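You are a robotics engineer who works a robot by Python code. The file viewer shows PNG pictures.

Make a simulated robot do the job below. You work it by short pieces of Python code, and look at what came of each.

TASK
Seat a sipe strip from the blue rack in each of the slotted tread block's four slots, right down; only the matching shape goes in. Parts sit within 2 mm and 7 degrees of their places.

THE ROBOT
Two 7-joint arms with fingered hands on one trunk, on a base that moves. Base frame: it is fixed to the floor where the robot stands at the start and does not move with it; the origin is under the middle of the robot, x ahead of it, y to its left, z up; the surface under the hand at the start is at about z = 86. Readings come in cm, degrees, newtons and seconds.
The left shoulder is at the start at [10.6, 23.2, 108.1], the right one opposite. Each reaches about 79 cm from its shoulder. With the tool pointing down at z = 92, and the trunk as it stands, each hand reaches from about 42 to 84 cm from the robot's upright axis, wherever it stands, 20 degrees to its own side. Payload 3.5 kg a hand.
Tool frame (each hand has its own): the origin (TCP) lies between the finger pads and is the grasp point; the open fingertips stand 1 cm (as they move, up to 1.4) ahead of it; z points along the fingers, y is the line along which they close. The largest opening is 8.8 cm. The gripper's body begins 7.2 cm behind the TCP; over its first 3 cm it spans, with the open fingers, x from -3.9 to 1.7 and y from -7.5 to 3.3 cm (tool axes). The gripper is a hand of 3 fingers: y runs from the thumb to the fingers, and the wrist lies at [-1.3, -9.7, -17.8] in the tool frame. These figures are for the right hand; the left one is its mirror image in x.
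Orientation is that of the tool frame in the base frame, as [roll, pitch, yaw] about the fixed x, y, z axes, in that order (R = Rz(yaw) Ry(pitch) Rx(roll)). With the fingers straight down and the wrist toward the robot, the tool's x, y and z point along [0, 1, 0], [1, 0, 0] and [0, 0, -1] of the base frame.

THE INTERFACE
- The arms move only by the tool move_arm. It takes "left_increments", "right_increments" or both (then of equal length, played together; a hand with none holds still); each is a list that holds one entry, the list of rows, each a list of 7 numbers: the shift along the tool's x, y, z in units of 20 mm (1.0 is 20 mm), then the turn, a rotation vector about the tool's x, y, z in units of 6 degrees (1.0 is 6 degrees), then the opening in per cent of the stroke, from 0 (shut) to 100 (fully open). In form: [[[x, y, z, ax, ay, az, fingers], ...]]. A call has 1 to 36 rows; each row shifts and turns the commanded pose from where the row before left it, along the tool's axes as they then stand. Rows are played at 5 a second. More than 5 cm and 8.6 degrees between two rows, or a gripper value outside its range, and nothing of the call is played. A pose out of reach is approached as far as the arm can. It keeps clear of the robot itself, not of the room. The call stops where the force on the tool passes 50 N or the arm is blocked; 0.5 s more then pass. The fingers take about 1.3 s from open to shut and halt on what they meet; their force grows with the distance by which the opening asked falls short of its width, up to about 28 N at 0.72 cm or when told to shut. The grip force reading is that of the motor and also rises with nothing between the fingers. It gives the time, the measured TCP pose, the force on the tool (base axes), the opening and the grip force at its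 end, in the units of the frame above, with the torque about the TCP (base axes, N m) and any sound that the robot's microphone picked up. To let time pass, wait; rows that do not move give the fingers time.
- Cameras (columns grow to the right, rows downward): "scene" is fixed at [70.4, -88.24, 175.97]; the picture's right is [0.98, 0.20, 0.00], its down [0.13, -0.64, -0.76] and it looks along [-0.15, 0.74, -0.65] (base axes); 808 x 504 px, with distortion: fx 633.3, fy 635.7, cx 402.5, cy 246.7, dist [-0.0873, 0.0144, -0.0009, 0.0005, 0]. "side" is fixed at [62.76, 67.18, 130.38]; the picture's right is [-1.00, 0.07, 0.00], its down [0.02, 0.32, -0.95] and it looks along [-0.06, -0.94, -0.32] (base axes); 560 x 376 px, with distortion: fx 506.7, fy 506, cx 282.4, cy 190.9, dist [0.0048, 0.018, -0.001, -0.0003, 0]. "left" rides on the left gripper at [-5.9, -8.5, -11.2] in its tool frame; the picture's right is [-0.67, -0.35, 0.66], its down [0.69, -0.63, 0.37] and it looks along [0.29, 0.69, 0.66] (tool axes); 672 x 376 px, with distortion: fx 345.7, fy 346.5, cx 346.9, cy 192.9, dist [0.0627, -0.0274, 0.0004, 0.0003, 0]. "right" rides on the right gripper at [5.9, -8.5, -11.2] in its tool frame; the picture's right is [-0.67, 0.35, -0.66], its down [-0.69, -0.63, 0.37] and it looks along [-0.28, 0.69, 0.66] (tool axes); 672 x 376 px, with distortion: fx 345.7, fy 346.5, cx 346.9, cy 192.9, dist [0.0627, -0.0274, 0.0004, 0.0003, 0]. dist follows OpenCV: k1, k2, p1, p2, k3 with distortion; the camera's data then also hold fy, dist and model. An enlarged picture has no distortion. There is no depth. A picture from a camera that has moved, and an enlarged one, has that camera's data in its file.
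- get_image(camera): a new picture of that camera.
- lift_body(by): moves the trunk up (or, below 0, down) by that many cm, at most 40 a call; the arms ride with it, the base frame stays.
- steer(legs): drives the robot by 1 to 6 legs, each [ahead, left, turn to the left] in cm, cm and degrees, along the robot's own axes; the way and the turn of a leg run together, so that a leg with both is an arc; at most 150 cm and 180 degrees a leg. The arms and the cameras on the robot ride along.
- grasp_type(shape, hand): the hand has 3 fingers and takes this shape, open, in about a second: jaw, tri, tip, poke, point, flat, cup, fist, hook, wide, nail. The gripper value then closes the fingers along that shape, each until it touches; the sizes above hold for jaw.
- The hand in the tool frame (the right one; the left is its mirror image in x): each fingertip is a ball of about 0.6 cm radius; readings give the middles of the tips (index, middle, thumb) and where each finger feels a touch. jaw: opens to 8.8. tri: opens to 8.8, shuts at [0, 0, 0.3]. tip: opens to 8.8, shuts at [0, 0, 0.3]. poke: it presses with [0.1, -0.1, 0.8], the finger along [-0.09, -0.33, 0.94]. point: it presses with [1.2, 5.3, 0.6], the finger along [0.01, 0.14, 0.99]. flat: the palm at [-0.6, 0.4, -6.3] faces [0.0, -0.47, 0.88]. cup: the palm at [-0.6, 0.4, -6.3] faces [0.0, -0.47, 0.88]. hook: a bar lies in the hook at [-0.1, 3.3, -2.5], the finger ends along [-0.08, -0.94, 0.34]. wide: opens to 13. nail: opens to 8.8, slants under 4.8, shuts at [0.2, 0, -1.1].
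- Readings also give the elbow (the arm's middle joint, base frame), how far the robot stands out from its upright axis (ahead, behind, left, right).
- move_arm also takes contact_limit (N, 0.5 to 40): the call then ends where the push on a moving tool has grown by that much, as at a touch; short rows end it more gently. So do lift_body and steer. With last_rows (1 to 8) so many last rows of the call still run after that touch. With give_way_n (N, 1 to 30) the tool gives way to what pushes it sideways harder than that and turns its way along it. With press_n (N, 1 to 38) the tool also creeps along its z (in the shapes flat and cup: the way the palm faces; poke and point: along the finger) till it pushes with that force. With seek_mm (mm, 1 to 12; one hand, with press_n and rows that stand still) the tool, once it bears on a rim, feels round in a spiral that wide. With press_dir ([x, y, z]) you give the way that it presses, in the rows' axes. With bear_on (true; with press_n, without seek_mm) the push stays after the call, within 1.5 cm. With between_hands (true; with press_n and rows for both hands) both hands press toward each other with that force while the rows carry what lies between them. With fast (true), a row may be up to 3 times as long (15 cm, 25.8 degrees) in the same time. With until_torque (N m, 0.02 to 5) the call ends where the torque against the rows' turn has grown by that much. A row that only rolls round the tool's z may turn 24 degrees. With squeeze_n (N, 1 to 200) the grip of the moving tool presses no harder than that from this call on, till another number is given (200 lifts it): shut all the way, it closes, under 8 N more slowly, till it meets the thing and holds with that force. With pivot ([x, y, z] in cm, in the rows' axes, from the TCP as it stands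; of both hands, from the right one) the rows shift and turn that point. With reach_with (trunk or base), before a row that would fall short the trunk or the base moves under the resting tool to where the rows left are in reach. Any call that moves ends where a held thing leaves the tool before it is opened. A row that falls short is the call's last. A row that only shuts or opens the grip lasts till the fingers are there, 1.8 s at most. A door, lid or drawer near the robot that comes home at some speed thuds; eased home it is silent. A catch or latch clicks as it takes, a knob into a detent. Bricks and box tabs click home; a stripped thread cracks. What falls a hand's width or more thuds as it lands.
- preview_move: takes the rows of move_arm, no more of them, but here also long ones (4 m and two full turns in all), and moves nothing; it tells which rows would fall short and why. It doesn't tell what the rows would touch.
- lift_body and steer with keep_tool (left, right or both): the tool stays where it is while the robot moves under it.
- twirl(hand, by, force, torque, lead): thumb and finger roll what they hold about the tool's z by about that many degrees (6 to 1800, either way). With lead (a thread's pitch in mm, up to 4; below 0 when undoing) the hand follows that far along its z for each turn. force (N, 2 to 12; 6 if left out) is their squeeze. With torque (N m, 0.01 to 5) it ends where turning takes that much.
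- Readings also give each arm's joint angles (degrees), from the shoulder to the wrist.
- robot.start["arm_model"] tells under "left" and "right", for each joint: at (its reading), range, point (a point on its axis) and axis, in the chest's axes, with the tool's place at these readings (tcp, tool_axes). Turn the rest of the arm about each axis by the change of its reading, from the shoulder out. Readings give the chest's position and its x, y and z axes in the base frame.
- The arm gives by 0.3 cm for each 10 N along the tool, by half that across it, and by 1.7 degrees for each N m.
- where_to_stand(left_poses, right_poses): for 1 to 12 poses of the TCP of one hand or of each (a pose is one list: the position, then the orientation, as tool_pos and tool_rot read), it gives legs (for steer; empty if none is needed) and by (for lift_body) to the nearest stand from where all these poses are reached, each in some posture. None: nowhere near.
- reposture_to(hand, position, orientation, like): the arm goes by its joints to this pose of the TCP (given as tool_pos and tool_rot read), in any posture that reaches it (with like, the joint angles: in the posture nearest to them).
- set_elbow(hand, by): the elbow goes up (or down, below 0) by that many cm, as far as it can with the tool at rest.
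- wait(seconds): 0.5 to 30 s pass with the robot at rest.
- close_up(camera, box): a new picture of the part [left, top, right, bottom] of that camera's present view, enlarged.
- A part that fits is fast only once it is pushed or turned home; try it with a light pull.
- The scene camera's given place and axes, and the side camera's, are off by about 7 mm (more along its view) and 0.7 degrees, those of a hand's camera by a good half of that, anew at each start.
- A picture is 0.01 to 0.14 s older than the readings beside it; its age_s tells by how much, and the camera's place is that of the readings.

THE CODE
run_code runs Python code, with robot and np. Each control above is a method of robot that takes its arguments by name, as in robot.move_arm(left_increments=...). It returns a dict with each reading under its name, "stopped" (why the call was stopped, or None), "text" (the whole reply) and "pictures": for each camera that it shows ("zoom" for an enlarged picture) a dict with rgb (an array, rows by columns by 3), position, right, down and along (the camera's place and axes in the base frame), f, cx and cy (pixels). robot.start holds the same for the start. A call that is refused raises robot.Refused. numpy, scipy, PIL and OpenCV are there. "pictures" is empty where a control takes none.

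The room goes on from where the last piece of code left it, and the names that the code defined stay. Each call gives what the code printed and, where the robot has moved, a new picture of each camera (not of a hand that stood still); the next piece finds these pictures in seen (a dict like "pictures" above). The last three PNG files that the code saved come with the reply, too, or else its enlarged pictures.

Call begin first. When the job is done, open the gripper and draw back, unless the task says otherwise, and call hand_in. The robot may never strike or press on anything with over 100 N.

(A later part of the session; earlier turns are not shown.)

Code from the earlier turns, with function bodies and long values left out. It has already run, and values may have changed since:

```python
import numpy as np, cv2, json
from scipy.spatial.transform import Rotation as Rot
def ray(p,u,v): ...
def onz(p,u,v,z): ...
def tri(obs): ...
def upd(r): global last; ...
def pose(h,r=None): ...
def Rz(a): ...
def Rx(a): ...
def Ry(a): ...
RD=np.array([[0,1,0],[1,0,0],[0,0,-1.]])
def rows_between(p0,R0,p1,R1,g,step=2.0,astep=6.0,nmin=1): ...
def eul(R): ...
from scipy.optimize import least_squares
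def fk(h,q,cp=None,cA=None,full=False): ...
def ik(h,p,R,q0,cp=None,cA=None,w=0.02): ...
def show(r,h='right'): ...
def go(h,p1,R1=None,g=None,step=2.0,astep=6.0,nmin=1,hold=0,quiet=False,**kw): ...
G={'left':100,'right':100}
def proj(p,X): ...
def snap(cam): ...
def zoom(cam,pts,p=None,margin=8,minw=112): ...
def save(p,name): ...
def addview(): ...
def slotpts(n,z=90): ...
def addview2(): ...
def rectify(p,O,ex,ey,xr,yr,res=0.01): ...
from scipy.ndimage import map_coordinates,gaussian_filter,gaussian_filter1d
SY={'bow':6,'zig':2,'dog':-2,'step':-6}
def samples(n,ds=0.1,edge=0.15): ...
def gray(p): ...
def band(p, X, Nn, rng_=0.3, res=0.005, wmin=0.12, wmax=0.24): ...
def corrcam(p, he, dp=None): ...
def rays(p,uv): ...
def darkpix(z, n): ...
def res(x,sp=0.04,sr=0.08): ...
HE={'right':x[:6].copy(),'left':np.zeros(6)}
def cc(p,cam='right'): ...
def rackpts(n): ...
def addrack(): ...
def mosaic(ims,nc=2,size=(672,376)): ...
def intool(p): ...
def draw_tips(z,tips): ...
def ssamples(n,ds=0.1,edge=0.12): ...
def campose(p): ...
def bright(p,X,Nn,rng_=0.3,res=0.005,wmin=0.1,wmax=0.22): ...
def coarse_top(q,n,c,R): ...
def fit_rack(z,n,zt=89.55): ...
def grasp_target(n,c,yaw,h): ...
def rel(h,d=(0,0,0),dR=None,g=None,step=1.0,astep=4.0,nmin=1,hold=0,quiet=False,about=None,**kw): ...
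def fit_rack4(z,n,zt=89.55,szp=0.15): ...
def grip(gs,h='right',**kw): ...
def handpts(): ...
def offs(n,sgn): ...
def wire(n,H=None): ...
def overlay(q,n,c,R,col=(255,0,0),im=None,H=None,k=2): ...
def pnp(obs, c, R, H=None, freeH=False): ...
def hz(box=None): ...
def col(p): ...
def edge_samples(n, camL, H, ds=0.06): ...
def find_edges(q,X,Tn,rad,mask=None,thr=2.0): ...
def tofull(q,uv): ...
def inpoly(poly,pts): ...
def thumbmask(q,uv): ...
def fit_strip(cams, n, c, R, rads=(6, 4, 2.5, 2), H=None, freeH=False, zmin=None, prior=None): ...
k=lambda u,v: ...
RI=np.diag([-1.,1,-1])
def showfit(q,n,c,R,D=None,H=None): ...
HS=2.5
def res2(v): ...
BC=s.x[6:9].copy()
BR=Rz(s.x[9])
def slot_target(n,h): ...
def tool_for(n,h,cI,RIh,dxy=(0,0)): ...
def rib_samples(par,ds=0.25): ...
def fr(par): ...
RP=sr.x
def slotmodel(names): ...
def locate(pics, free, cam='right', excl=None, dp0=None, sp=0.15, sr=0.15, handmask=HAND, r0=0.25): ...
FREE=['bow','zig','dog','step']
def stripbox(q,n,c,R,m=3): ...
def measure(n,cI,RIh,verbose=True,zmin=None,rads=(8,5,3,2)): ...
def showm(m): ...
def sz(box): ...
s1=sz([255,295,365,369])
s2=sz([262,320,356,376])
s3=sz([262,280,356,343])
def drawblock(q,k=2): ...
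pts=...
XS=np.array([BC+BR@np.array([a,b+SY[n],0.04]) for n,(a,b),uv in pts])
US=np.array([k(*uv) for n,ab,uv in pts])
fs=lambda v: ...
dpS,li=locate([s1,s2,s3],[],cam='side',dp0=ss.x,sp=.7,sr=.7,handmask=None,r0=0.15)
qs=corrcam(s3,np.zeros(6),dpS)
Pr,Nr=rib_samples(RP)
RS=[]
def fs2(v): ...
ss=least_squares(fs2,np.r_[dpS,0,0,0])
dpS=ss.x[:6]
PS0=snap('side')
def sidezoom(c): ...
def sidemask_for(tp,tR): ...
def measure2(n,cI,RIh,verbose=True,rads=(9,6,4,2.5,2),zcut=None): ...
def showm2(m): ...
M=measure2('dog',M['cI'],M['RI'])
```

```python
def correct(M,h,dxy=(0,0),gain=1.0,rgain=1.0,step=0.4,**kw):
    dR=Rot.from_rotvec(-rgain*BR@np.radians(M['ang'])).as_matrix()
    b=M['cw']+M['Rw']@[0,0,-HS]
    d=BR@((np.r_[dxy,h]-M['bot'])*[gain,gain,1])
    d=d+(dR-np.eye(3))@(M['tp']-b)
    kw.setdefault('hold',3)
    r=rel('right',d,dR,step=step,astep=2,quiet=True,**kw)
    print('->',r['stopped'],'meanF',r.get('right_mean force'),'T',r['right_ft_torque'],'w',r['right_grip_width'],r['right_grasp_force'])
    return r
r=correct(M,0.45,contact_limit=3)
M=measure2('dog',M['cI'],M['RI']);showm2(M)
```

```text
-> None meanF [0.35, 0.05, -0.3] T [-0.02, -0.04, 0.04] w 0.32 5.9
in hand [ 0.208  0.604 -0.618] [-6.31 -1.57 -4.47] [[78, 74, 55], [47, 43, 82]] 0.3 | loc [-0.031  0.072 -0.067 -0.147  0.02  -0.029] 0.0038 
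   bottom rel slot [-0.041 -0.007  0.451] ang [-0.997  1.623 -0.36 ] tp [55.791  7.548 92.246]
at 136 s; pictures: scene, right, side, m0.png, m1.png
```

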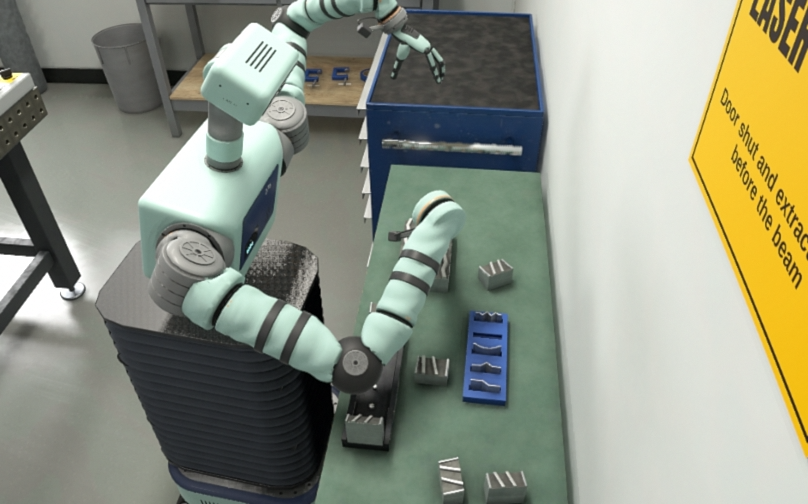

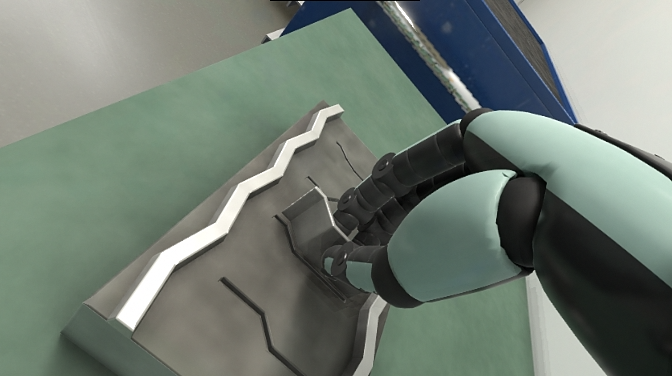

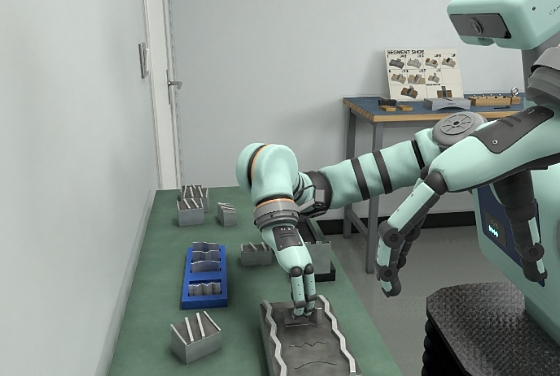

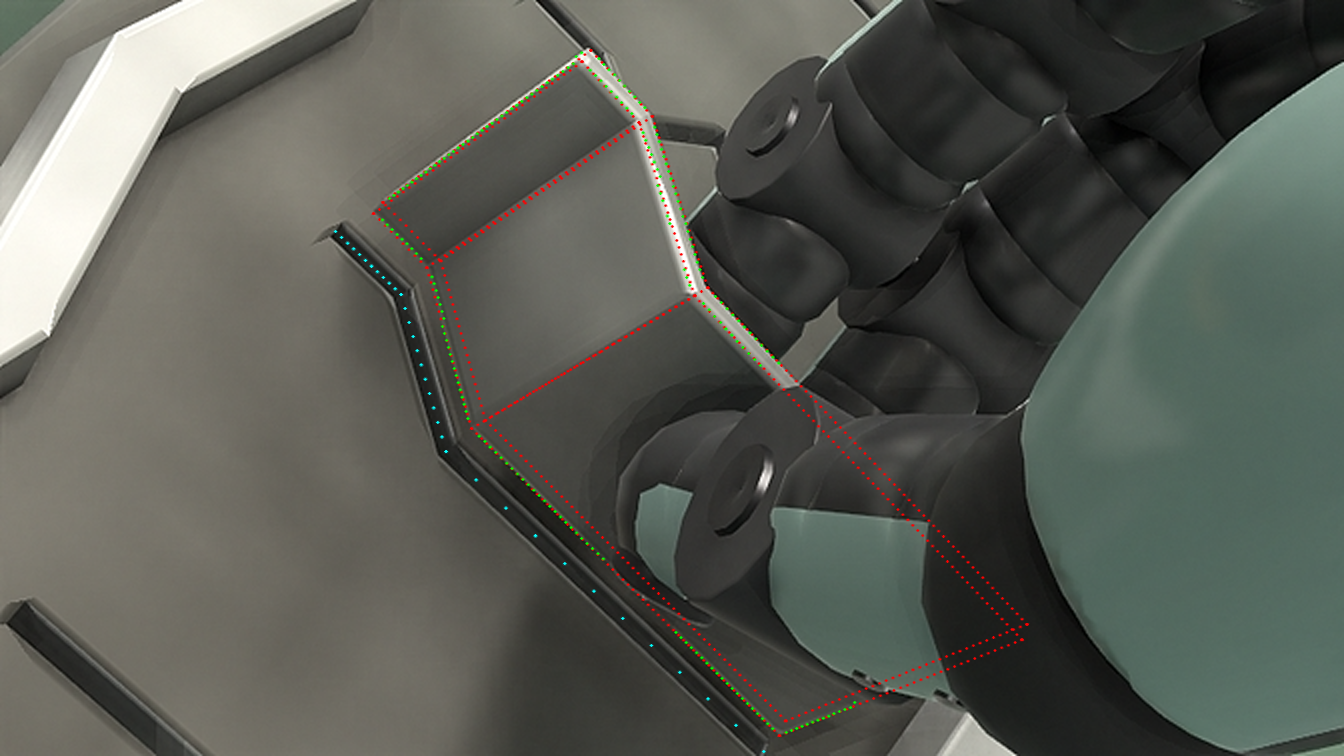

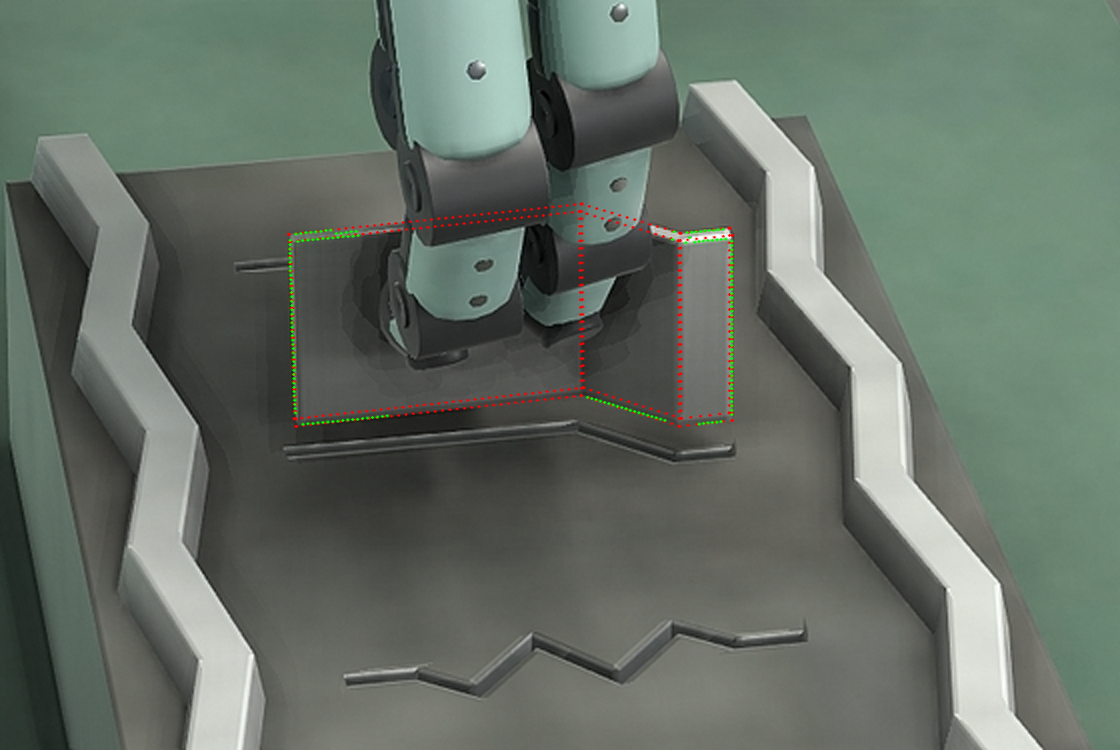

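```python
r=correct(M,0.22,contact_limit=3)
M=measure2('dog',M['cI'],M['RI'],rads=(6,4,2.5,2));showm2(M)
```

```text
-> None meanF [0.03, 0.09, -0.03] T [-0.02, -0.04, 0.03] w 0.32 4.5
in hand [ 0.192  0.652 -0.553] [-7.12 -1.43 -4.61] [[73, 77, 56], [28, 73, 81]] 0.22 | loc [-0.052  0.168  0.139 -0.154  0.004 -0.024] 0.0042 
   bottom rel slot [0.007 0.038 0.177] ang [-0.803  0.191 -0.029] tp [55.789  7.542 92.029]
at 137 s; pictures: scene, side, m0.png, m1.png
```

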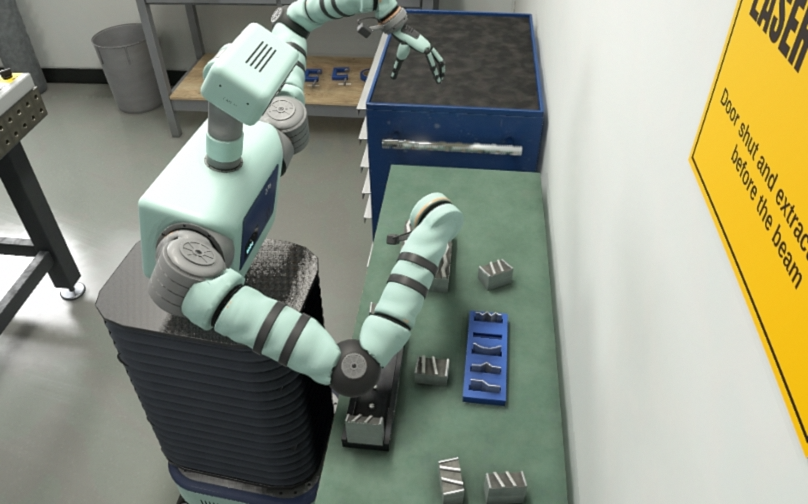

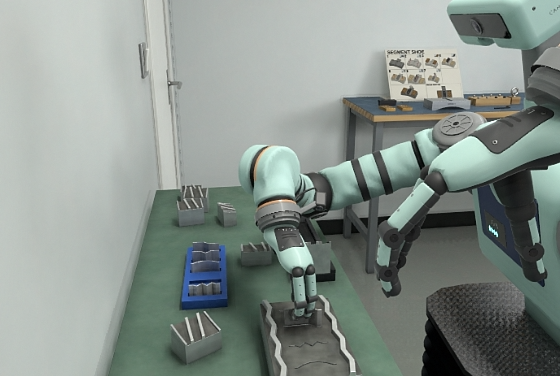

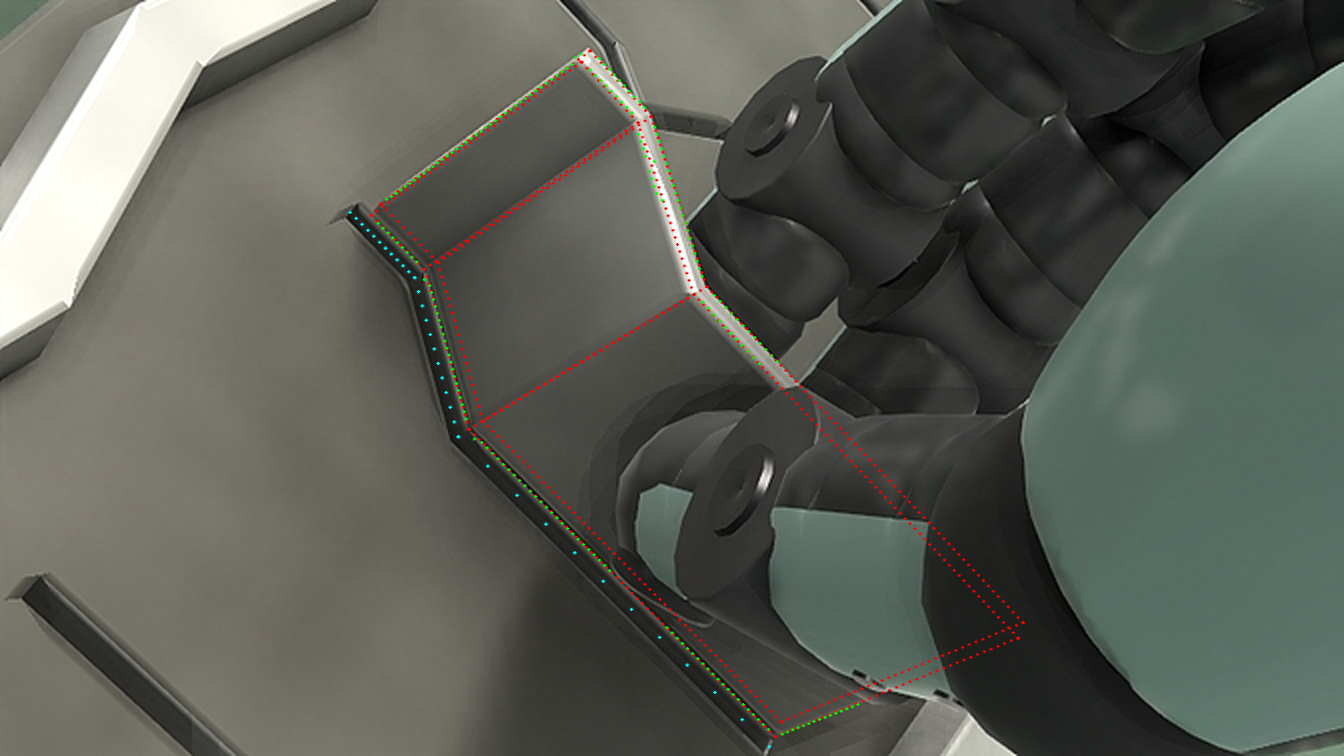

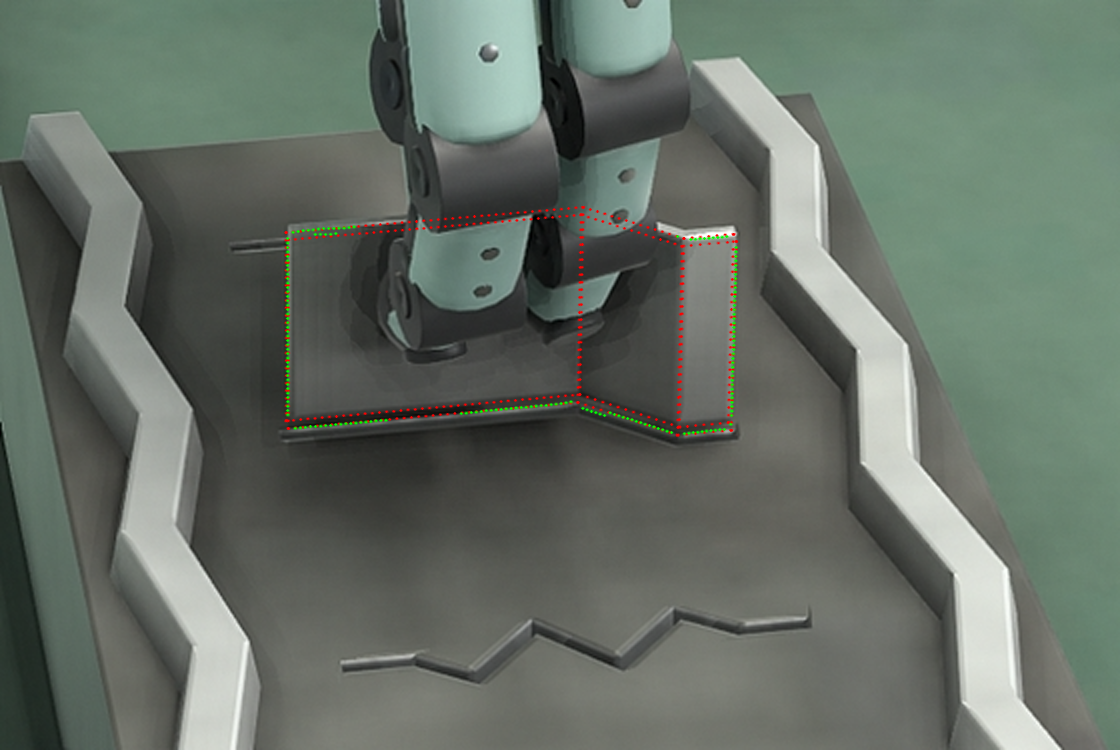

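```python
def find_edges2(q,X,Tn,K,rad,mask=None,thr=2.0,zaxis=None):
    uv=proj(q,X);tv=proj(q,X+0.01*Tn)-uv;tv/=np.linalg.norm(tv,axis=1)[:,None];nv_=np.c_[-tv[:,1],tv[:,0]]
    inw=proj(q,X+0.01*np.cross(zaxis,Tn))-uv;sg=np.sign((inw*nv_).sum(1))
    s=np.arange(-rad-1.5,rad+1.51,0.25);C=col(q);h,w=C.shape[:2];pr=0
    for a in(-2,-1,0,1,2):
        U=uv[:,None,:]+s[None,:,None]*nv_[:,None,:]+a*tv[:,None,:]
        pr=pr+np.stack([map_coordinates(C[...,i],[U[...,1],U[...,0]],order=1,mode='nearest') for i in range(3)],-1)/5
    d=gaussian_filter1d(pr,2,axis=1,order=1)*4
    g=np.linalg.norm(d,axis=2)/1.73
    top=K==0;g[top]=np.clip(d.mean(2)[top]*sg[top,None],0,None)
    g2=np.sqrt(g)*np.exp(-0.5*(s/(0.8*rad))**2);g2[:,abs(s)>rad]=0
    pk=np.zeros_like(g,bool);pk[:,1:-1]=(g[:,1:-1]>=g[:,:-2])&(g[:,1:-1]>=g[:,2:]);g2[~pk|(g<thr)]=0
    j=g2.argmax(1);ii=np.arange(len(j));st=g[ii,j]*(g2[ii,j]>0);j=np.clip(j,1,len(s)-2)
    den=g[ii,j-1]-2*g[ii,j]+g[ii,j+1];sub=np.where(den<-1e-9,0.5*(g[ii,j-1]-g[ii,j+1])/np.minimum(den,-1e-9),0)
    off=s[j]+0.25*np.clip(sub,-1,1)
    ok=(st>thr)&(uv[:,0]>4)&(uv[:,1]>4)&(uv[:,0]<w-5)&(uv[:,1]<h-5)
    if mask is not None: ok&=~mask(q,uv)
    return uv+off[:,None]*nv_,nv_,ok
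def fit_strip(cams,n,c,R,rads=(6,4,2.5,2),zmin=None,prior=None):
    H=HS;c=np.array(c,float);R=R.copy()
    for rad in rads:
        D=[]
        for ci,(q,mask,wt) in enumerate(cams):
            P,T_,K=edge_samples(n,R.T@(q['position']-c),H)
            X=c+P@R.T;uv,nv_,ok=find_edges2(q,X,T_@R.T,K,rad,mask,zaxis=R[:,2])
            if zmin is not None: ok&=X[:,2]>zmin[ci]
            D.append((q,P[ok],uv[ok],nv_[ok],wt*np.where(K[ok]==0,1.3,1.0),K[ok]))
        def f(v):
            Rr=Rot.from_rotvec(v[3:6]).as_matrix()@R
            e=[wt*((proj(q,v[:3]+P@Rr.T)-uv)*nv_).sum(1) for q,P,uv,nv_,wt,K in D if len(P)]
            if prior is not None: e.append(prior(v[:3],Rr))
            return np.concatenate(e)
        s=least_squares(f,np.r_[c,0,0,0],loss='cauchy',f_scale=max(0.7,rad/3))
        c=s.x[:3];R=Rot.from_rotvec(s.x[3:6]).as_matrix()@R
    cov=np.linalg.inv(s.jac.T@s.jac)*0.6**2;sd=np.sqrt(np.diag(cov));sd[3:6]=np.degrees(sd[3:6])
    return c,R,dict(H=H,n=[np.bincount(d[5],minlength=3).tolist() for d in D],mad=round(float(np.median(abs(s.fun))),2),sd=sd),D
def measure2(n,cI,RIh,verbose=True,rads=(8,6,4,3,2),zc=(0.06,0.32)):
    z1=hz([252,178,408,302]) ;z2=hz([120,110,400,376]);z3=hz([170,225,350,376])
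    q=intool(z1)
    dp,li=locate([z1,z2,z3],FREE,excl=stripbox(q,n,cI,RIh,5))
    qw=corrcam(z1,HE['right'],dp)
    Cw=np.c_[qw['right'],qw['down'],qw['along']];Ct=np.c_[q['right'],q['down'],q['along']]
    tR=Cw@Ct.T;tp=qw['position']-tR@q['position']
    cw=tp+tR@cI;Rw=tR@RIh
    qs=sidezoom(cw)
    cw,Rw,info,D=fit_strip([(qw,thumbmask,1),(qs,sidemask_for(tp,tR),1.3)],n,cw,Rw,rads=rads,zmin=BC[2]+np.array(zc))
    cI=tR.T@(cw-tp);RIh=tR.T@Rw
    bot=BR.T@(cw+Rw@[0,0,-HS]-BC)-[0,SY[n],0];ang=np.degrees(Rot.from_matrix(BR.T@Rw).as_rotvec())
    if verbose: print('in hand',cI,np.round(eul(RI@RIh),2),info['n'],info['mad'],'| loc',dp,li['mad'],'\n   bottom rel slot',bot,'ang',ang,'tp',tp)
    return dict(cI=cI,RI=RIh,tp=tp,tR=tR,cw=cw,Rw=Rw,bot=bot,ang=ang,qw=qw,q=q,qs=qs,D=D,z1=z1,z2=z2,dp=dp,n=n)
M=measure2('dog',M['cI'],M['RI']);M=measure2('dog',M['cI'],M['RI']);showm2(M)
```

```text
in hand [ 0.218  0.599 -0.619] [-6.77 -1.58 -4.4 ] [[81, 76, 56], [47, 0, 81]] 0.45 | loc [-0.05   0.168  0.139 -0.155  0.01  -0.023] 0.004 
   bottom rel slot [-0.005 -0.009  0.237] ang [-0.451  0.022  0.164] tp [55.789  7.542 92.029]
in hand [ 0.219  0.598 -0.622] [-6.79 -1.61 -4.29] [[81, 76, 56], [47, 0, 81]] 0.46 | loc [-0.053  0.168  0.137 -0.152 -0.002 -0.026] 0.004 
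   bottom rel slot [-0.005 -0.01   0.239] ang [-0.457 -0.032  0.272] tp [55.789  7.542 92.029]
at 137 s; pictures: m0.png, m1.png
```

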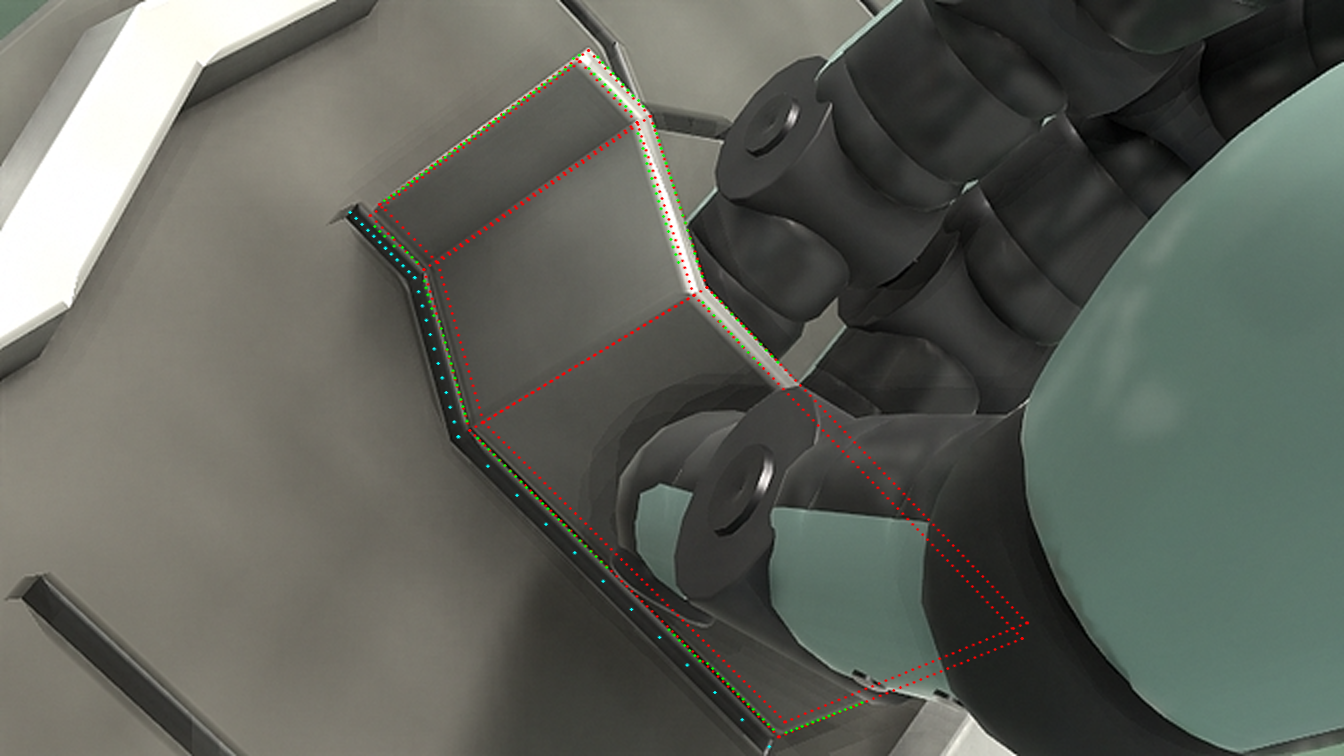

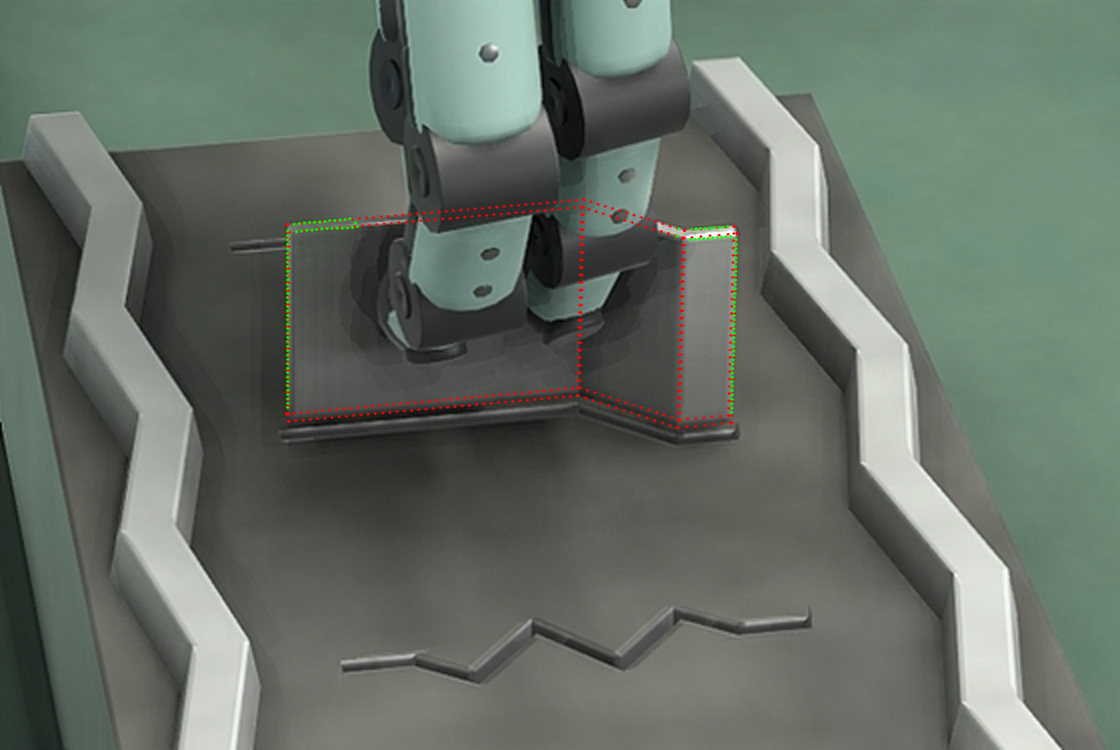

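```python
r=correct(M,-0.15,step=0.08,contact_limit=2.5)
M=measure2('dog',M['cI'],M['RI'],rads=(6,4,3,2),zc=(0.12,0.32));showm2(M)
```

```text
-> None meanF [0.19, 0.09, -0.21] T [0.0, 0.02, -0.02] w 0.32 4.6
in hand [ 0.243  0.598 -0.625] [-5.34 -1.42 -4.34] [[84, 0, 44], [46, 0, 65]] 0.33 | loc [-0.006  0.014  0.144 -0.11  -0.064 -0.181] 0.0066 
   bottom rel slot [ 0.077  0.008 -0.239] ang [ 1.455  0.232 -0.295] tp [55.904  7.492 91.543]
at 138 s; pictures: scene, right, side, m0.png, m1.png
```

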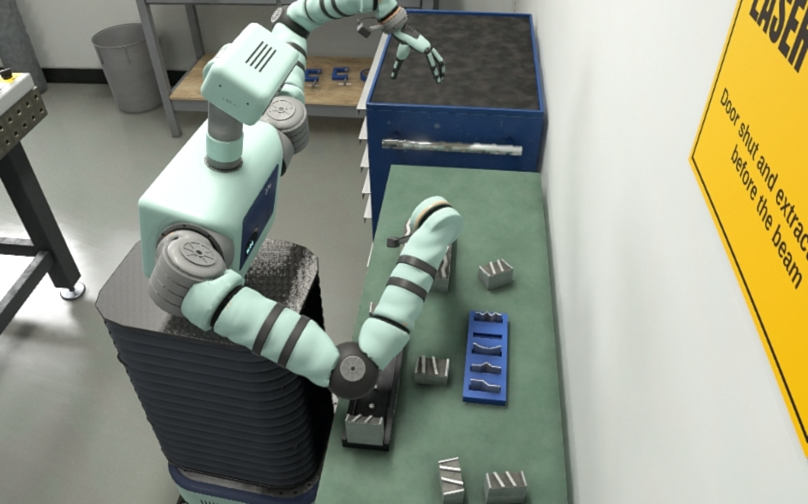

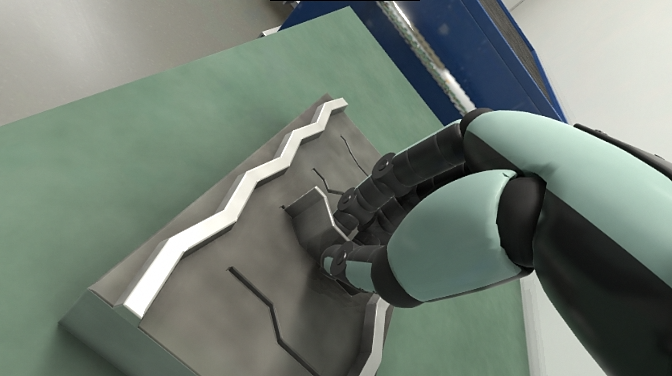

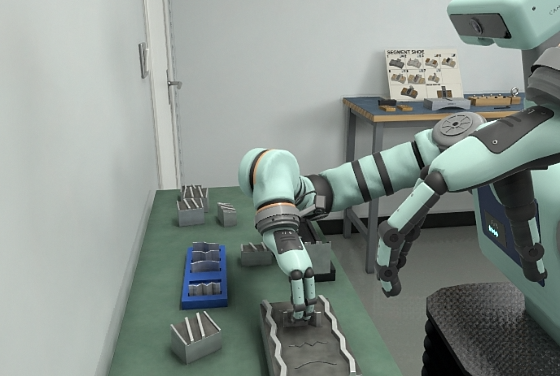

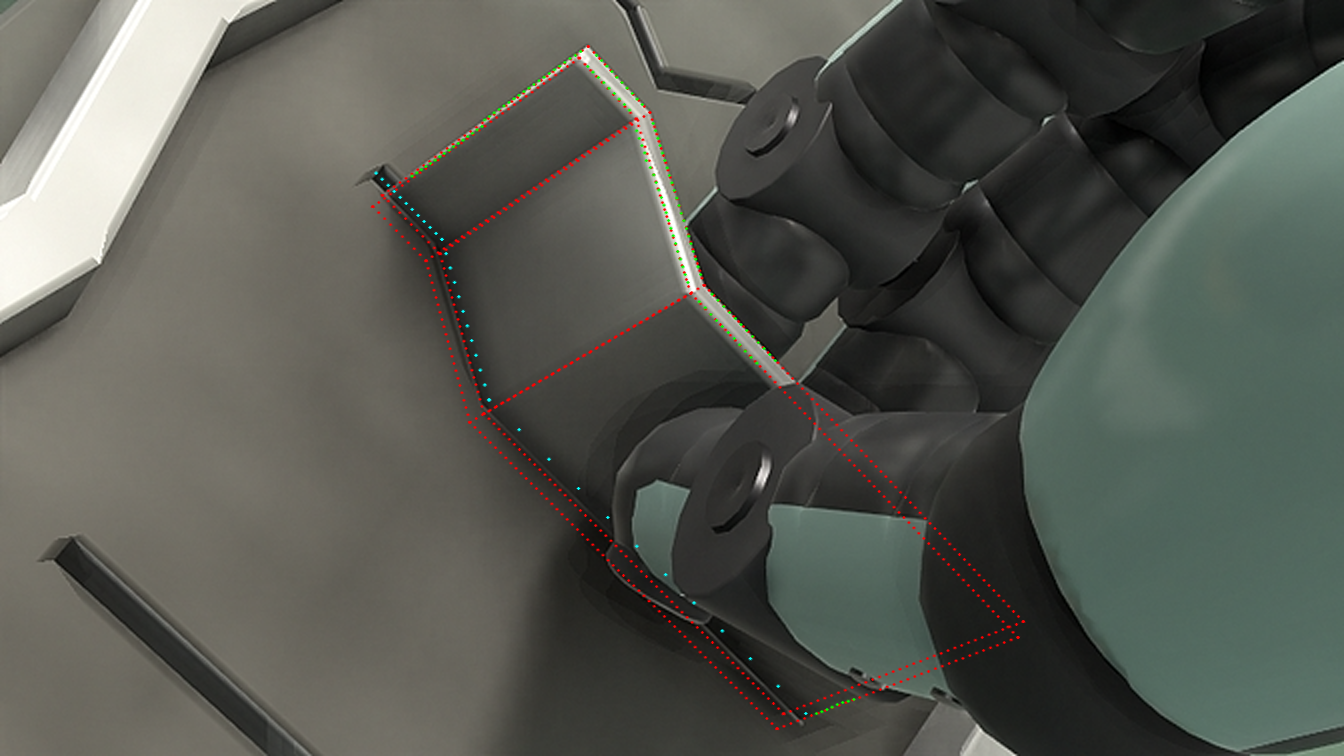

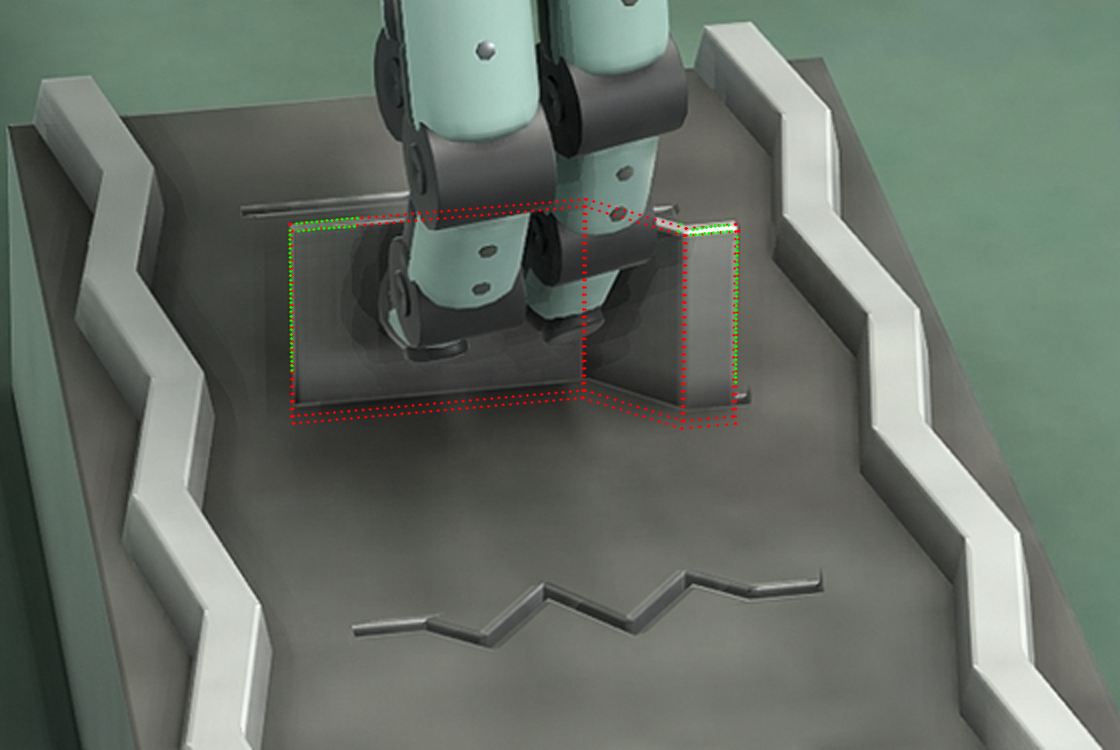

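```python
def down(M,dz,step=0.1,lim=3):
    g=BR.T@(M['cw']+M['Rw']@[0,0,-0.9]-BC)-[0,SY[M['n']],0]
    r=rel('right',BR@np.array([-0.7*g[0],-0.7*g[1],-dz]),step=step,hold=3,quiet=True,contact_limit=lim)
    print('->',r['stopped'],'meanF',r.get('right_mean force'),r['right_wrist_force'],'T',r['right_ft_torque'],'w',r['right_grip_width'],r['right_grasp_force'],r.get('right_touch'),[(k,v) for k,v in r.items() if 'sound' in k or 'hear' in k])
    return r
r=down(M,0.45)
M=measure2('dog',M['cI'],M['RI'],rads=(6,4,3,2),zc=(0.12,0.2));showm2(M)
```

```text
-> None meanF [-0.07, 0.08, -0.41] [-0.3, 0.4, -0.8] T [-0.01, 0.01, 0.01] w 0.32 5.2 [[0.71, 0.34, 0.21], [-0.69, 0.12, 0.28], [0.07, 0.09, 0.21]] []
in hand [ 0.238  0.61  -0.603] [-7.28 -1.66 -4.34] [[85, 0, 30], [46, 0, 54]] 0.36 | loc [ 0.004  0.055  0.147 -0.056 -0.014 -0.104] 0.0043 
   bottom rel slot [-0.02   0.027 -0.684] ang [-0.519  0.019 -0.251] tp [55.788  7.572 91.118]
at 140 s; pictures: scene, right, side, m0.png, m1.png
```

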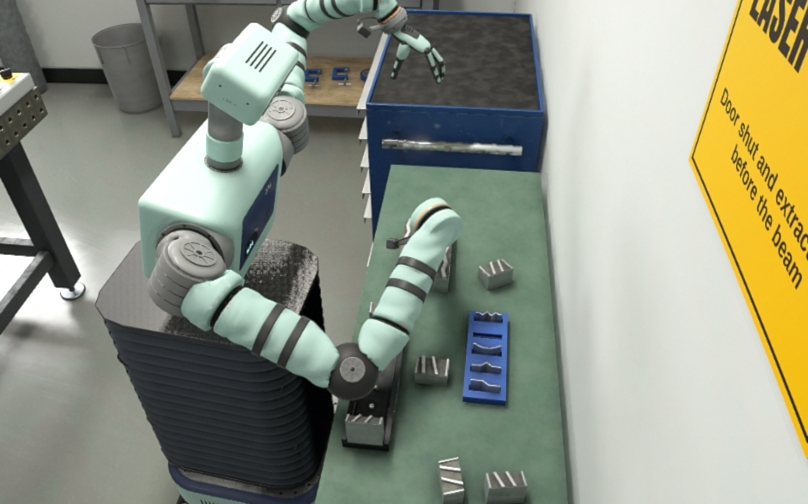

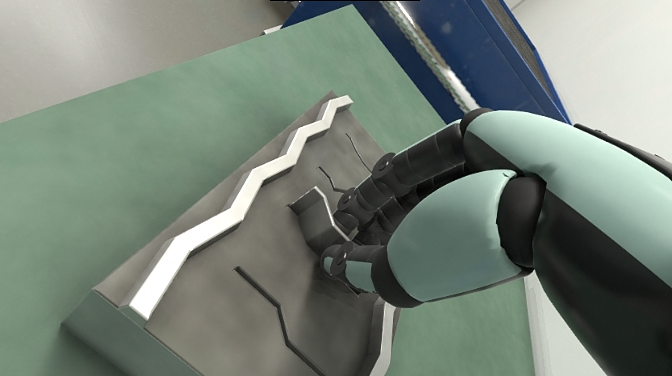

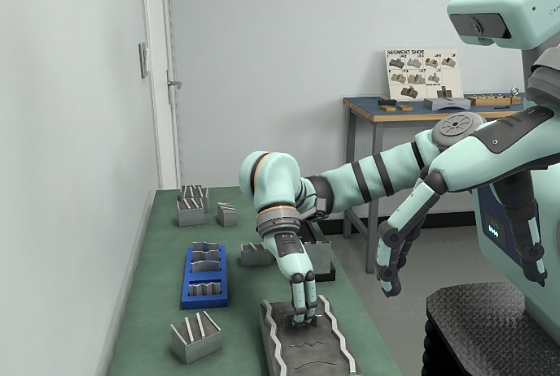

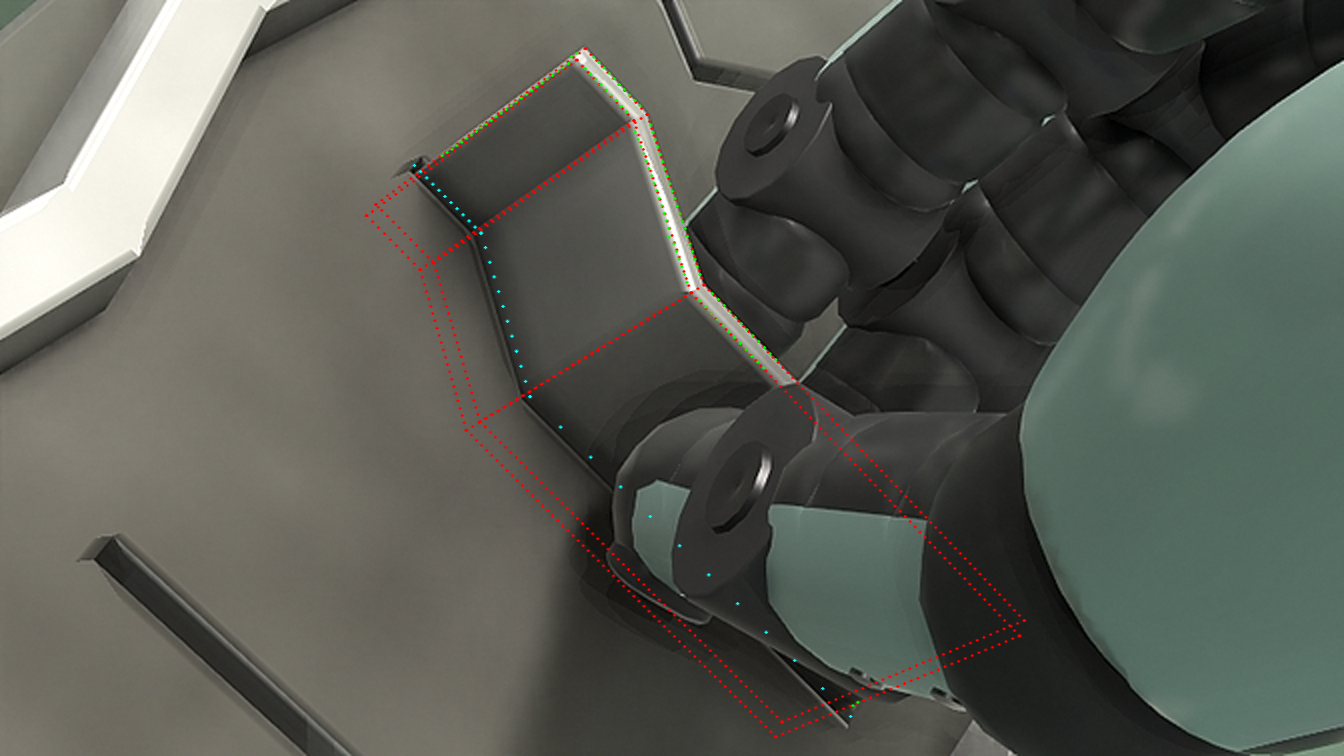

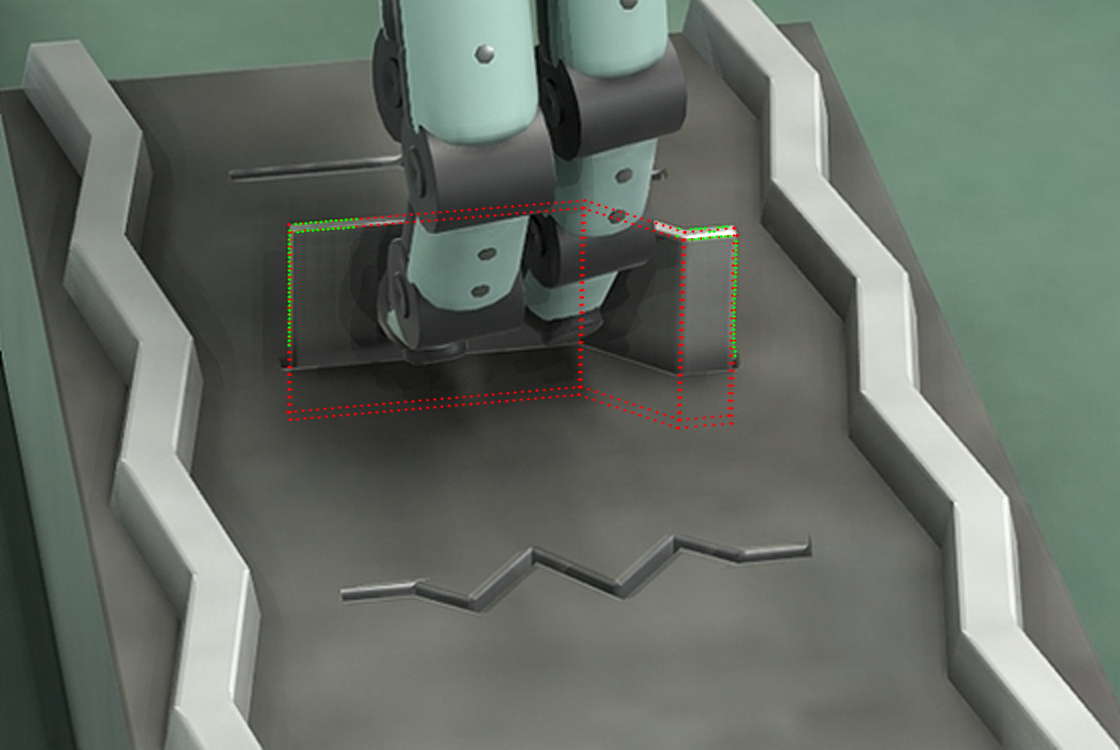

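```python
r=grip([5,9,13,17,20,20,20,20]);print([l for l in r['text'].split('\n') if not l.startswith(('left','right','chest','robot','trunk','stands'))])
r=rel('right',[0,0,2.5],step=0.5,hold=2)
def seated(n,h0,verbose=True,rads=(14,10,6,4,3,2)):
    # top of a strip standing in its slot, from the side camera (and the hand camera if it sees it)
    best=None
    qs=sidezoom(BC+BR@[0,SY[n],2.4])
    P,N=ssamples(n,0.05);out=[]
    for h in np.arange(0.3,2.4,0.02):
        X=BC+(np.c_[P+[0,SY[n]],np.full(len(P),h)])@BR.T;uv=proj(qs,X);g=gray(qs)
        v=lambda dv:map_coordinates(g,[uv[:,1]+dv,uv[:,0]],order=1,mode='nearest')
        out.append((np.median(v(0)-0.5*(v(-5)+v(5))),h))
    sc,h=max(out)
    c,R,info,D=fit_strip([(qs,None,1)],n,BC+BR@[0,SY[n],h],BR,rads=(3,2),zmin=[BC[2]+0.2],prior=lambda c,R:np.r_[(BR.T@(c-BC)-[0,SY[n],0])[1]/0.002,Rot.from_matrix(BR.T@R).as_rotvec()[[0,2]]/0.0003])
    top=BR.T@(c-BC)-[0,SY[n],0];ang=np.degrees(Rot.from_matrix(BR.T@R).as_rotvec())
    if verbose: print(n,'scan',round(h,2),round(sc,1),'top',top,'ang',ang,info['n'],info['mad'])
    return top,ang,showfit(qs,n,c,R,D[0])
top,ang,im=seated('dog',1.2);save(im,'m1');save(hz([200,160,420,330]),'m0')
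```

```text
stop None | pos [55.77, 7.62, 91.11] rot [173.0, -1.1, -170.7] F [-0.2, -0.1, -0.1] T [0.01, 0.01, -0.01] w 1.68 gf 0.1 q [75.0, 26.4, -40.8, 99.9, -122.0, 92.4, 130.0]
{'right_mean force': [-0.12, 0.06, 0.02], 'right_fingertips': [[0.64, 1.55, 0.3], [-0.72, 1.49, 0.31], [-0.03, -1.53, 0.25]]} []
['clock: 142.5']
stop None | pos [55.83, 7.45, 93.53] rot [173.0, -1.1, -170.7] F [0.5, -0.6, 0.8] T [0.0, -0.07, 0.01] w 1.68 gf 0.0 q [77.9, 26.8, -39.6, 99.6, -120.8, 94.2, 130.9]
dog scan 1.46 93.4 top [ 0.034 -0.     1.481] ang [-0.001  0.838  0.   ] [[174, 0, 41]] 0.48
at 144 s; pictures: scene, right, side, m1.png, m0.png
```

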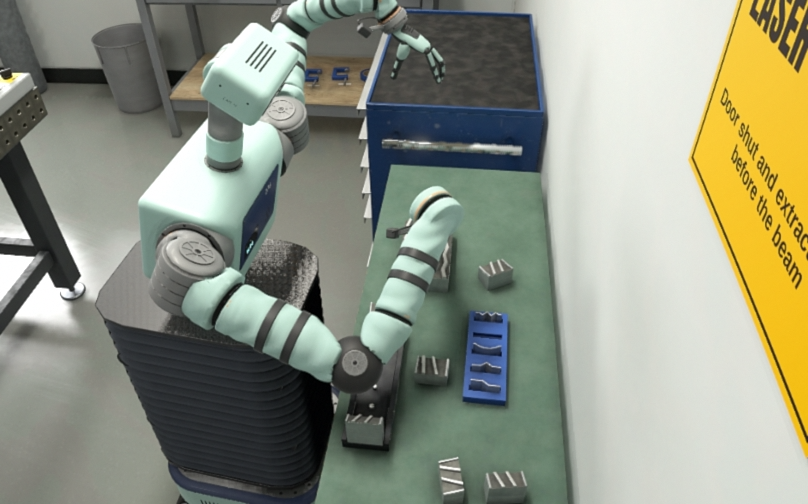

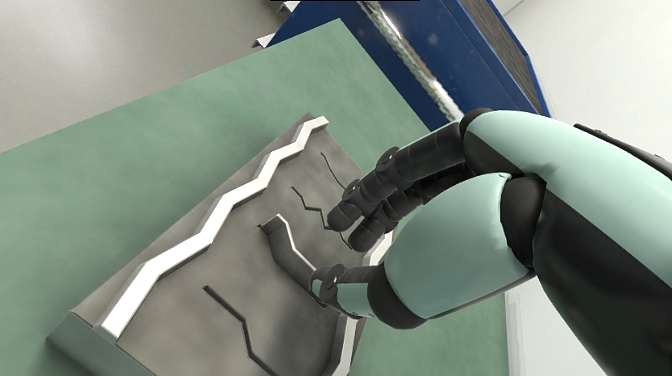

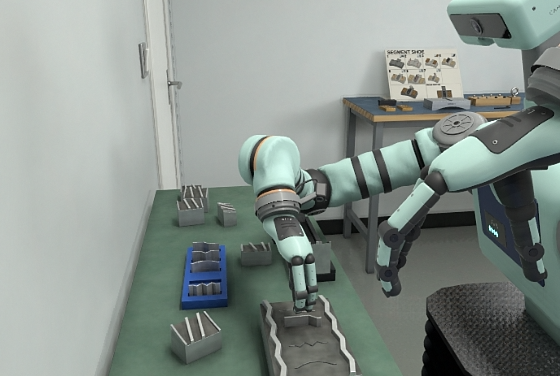

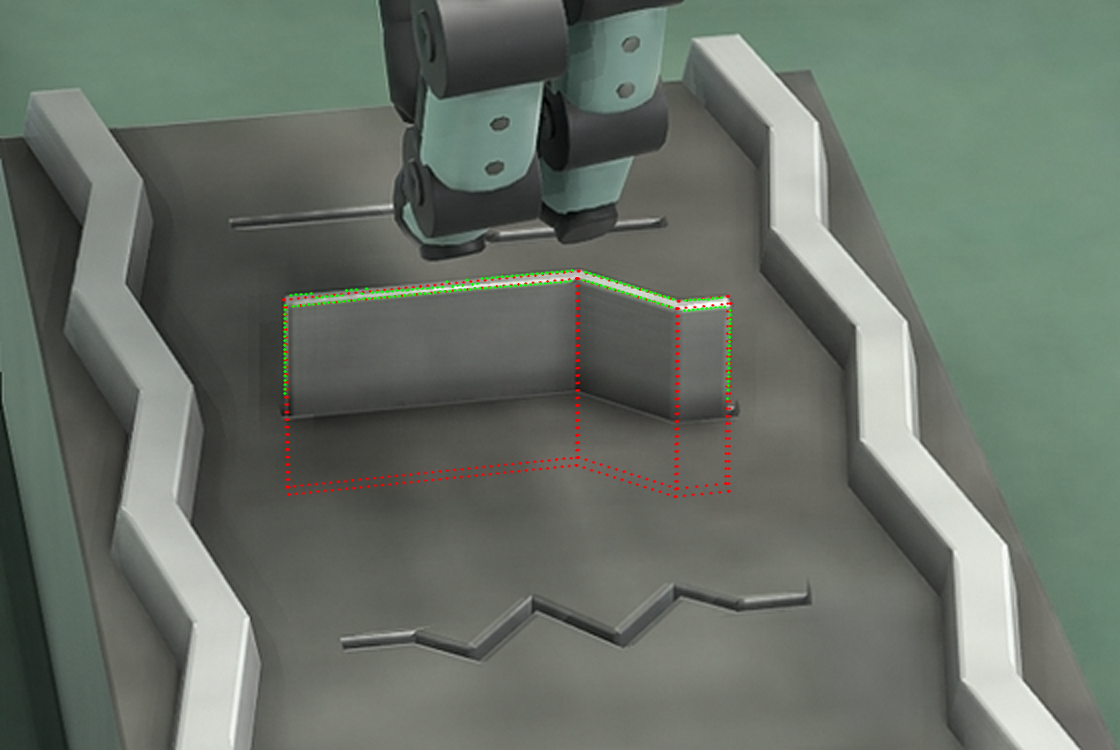

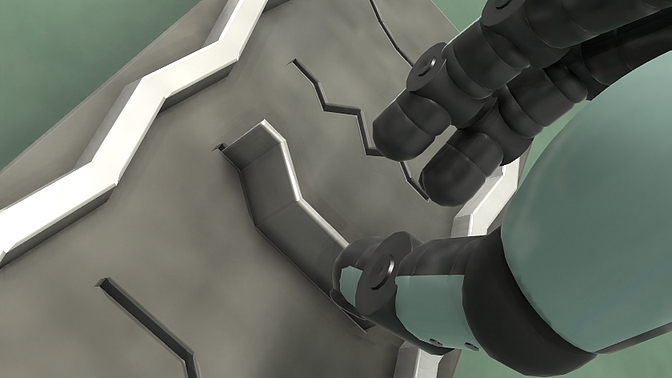

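```python
RB=BR@Rz(90)@RD
tp,tR=pose('right')
r=go('right',BC+BR@[0,SY['dog']-0.4,6.0],RB,step=1)
r=upd(robot.grasp_type(shape='poke',hand='right'));print(r['right_fingertips'],r['right_grip_width'])
G['right']=0
r=grip([0,0,0,0])
tip=np.array(r['right_fingertips'][0]);print(tip)
z=hz([250,180,450,320]);save(draw_tips(z,r['right_fingertips']),'m0')
save(sidezoom(BC+BR@[0,SY['dog'],5.5]),'m1')
```

```text
stop None | pos [55.51, 7.61, 96.02] rot [-179.9, 0.1, -175.3] F [-0.1, 0.8, 0.5] T [-0.01, 0.01, -0.02] w 1.68 gf 0.1 q [85.2, 27.4, -42.3, 100.6, -124.8, 99.1, 138.8]
[[0.11, 0.46, 0.41], [-0.76, -0.28, -3.58], [0.89, 0.17, -3.18]] 0.0
stop None | pos [55.5, 7.63, 96.02] rot [180.0, 0.2, -175.3] F [0.9, -1.0, -0.9] T [-0.01, 0.0, -0.02] w 0.0 gf 0.0 q [85.2, 27.4, -42.3, 100.6, -124.8, 99.1, 138.7]
{'right_mean force': [-0.1, -0.19, 0.28], 'right_fingertips': [[0.24, 0.13, 0.26], [-0.77, -0.29, -3.91], [0.42, -0.11, -3.49]]} []
[0.24 0.13 0.26]
at 148 s; pictures: scene, right, side, m0.png, m1.png
```

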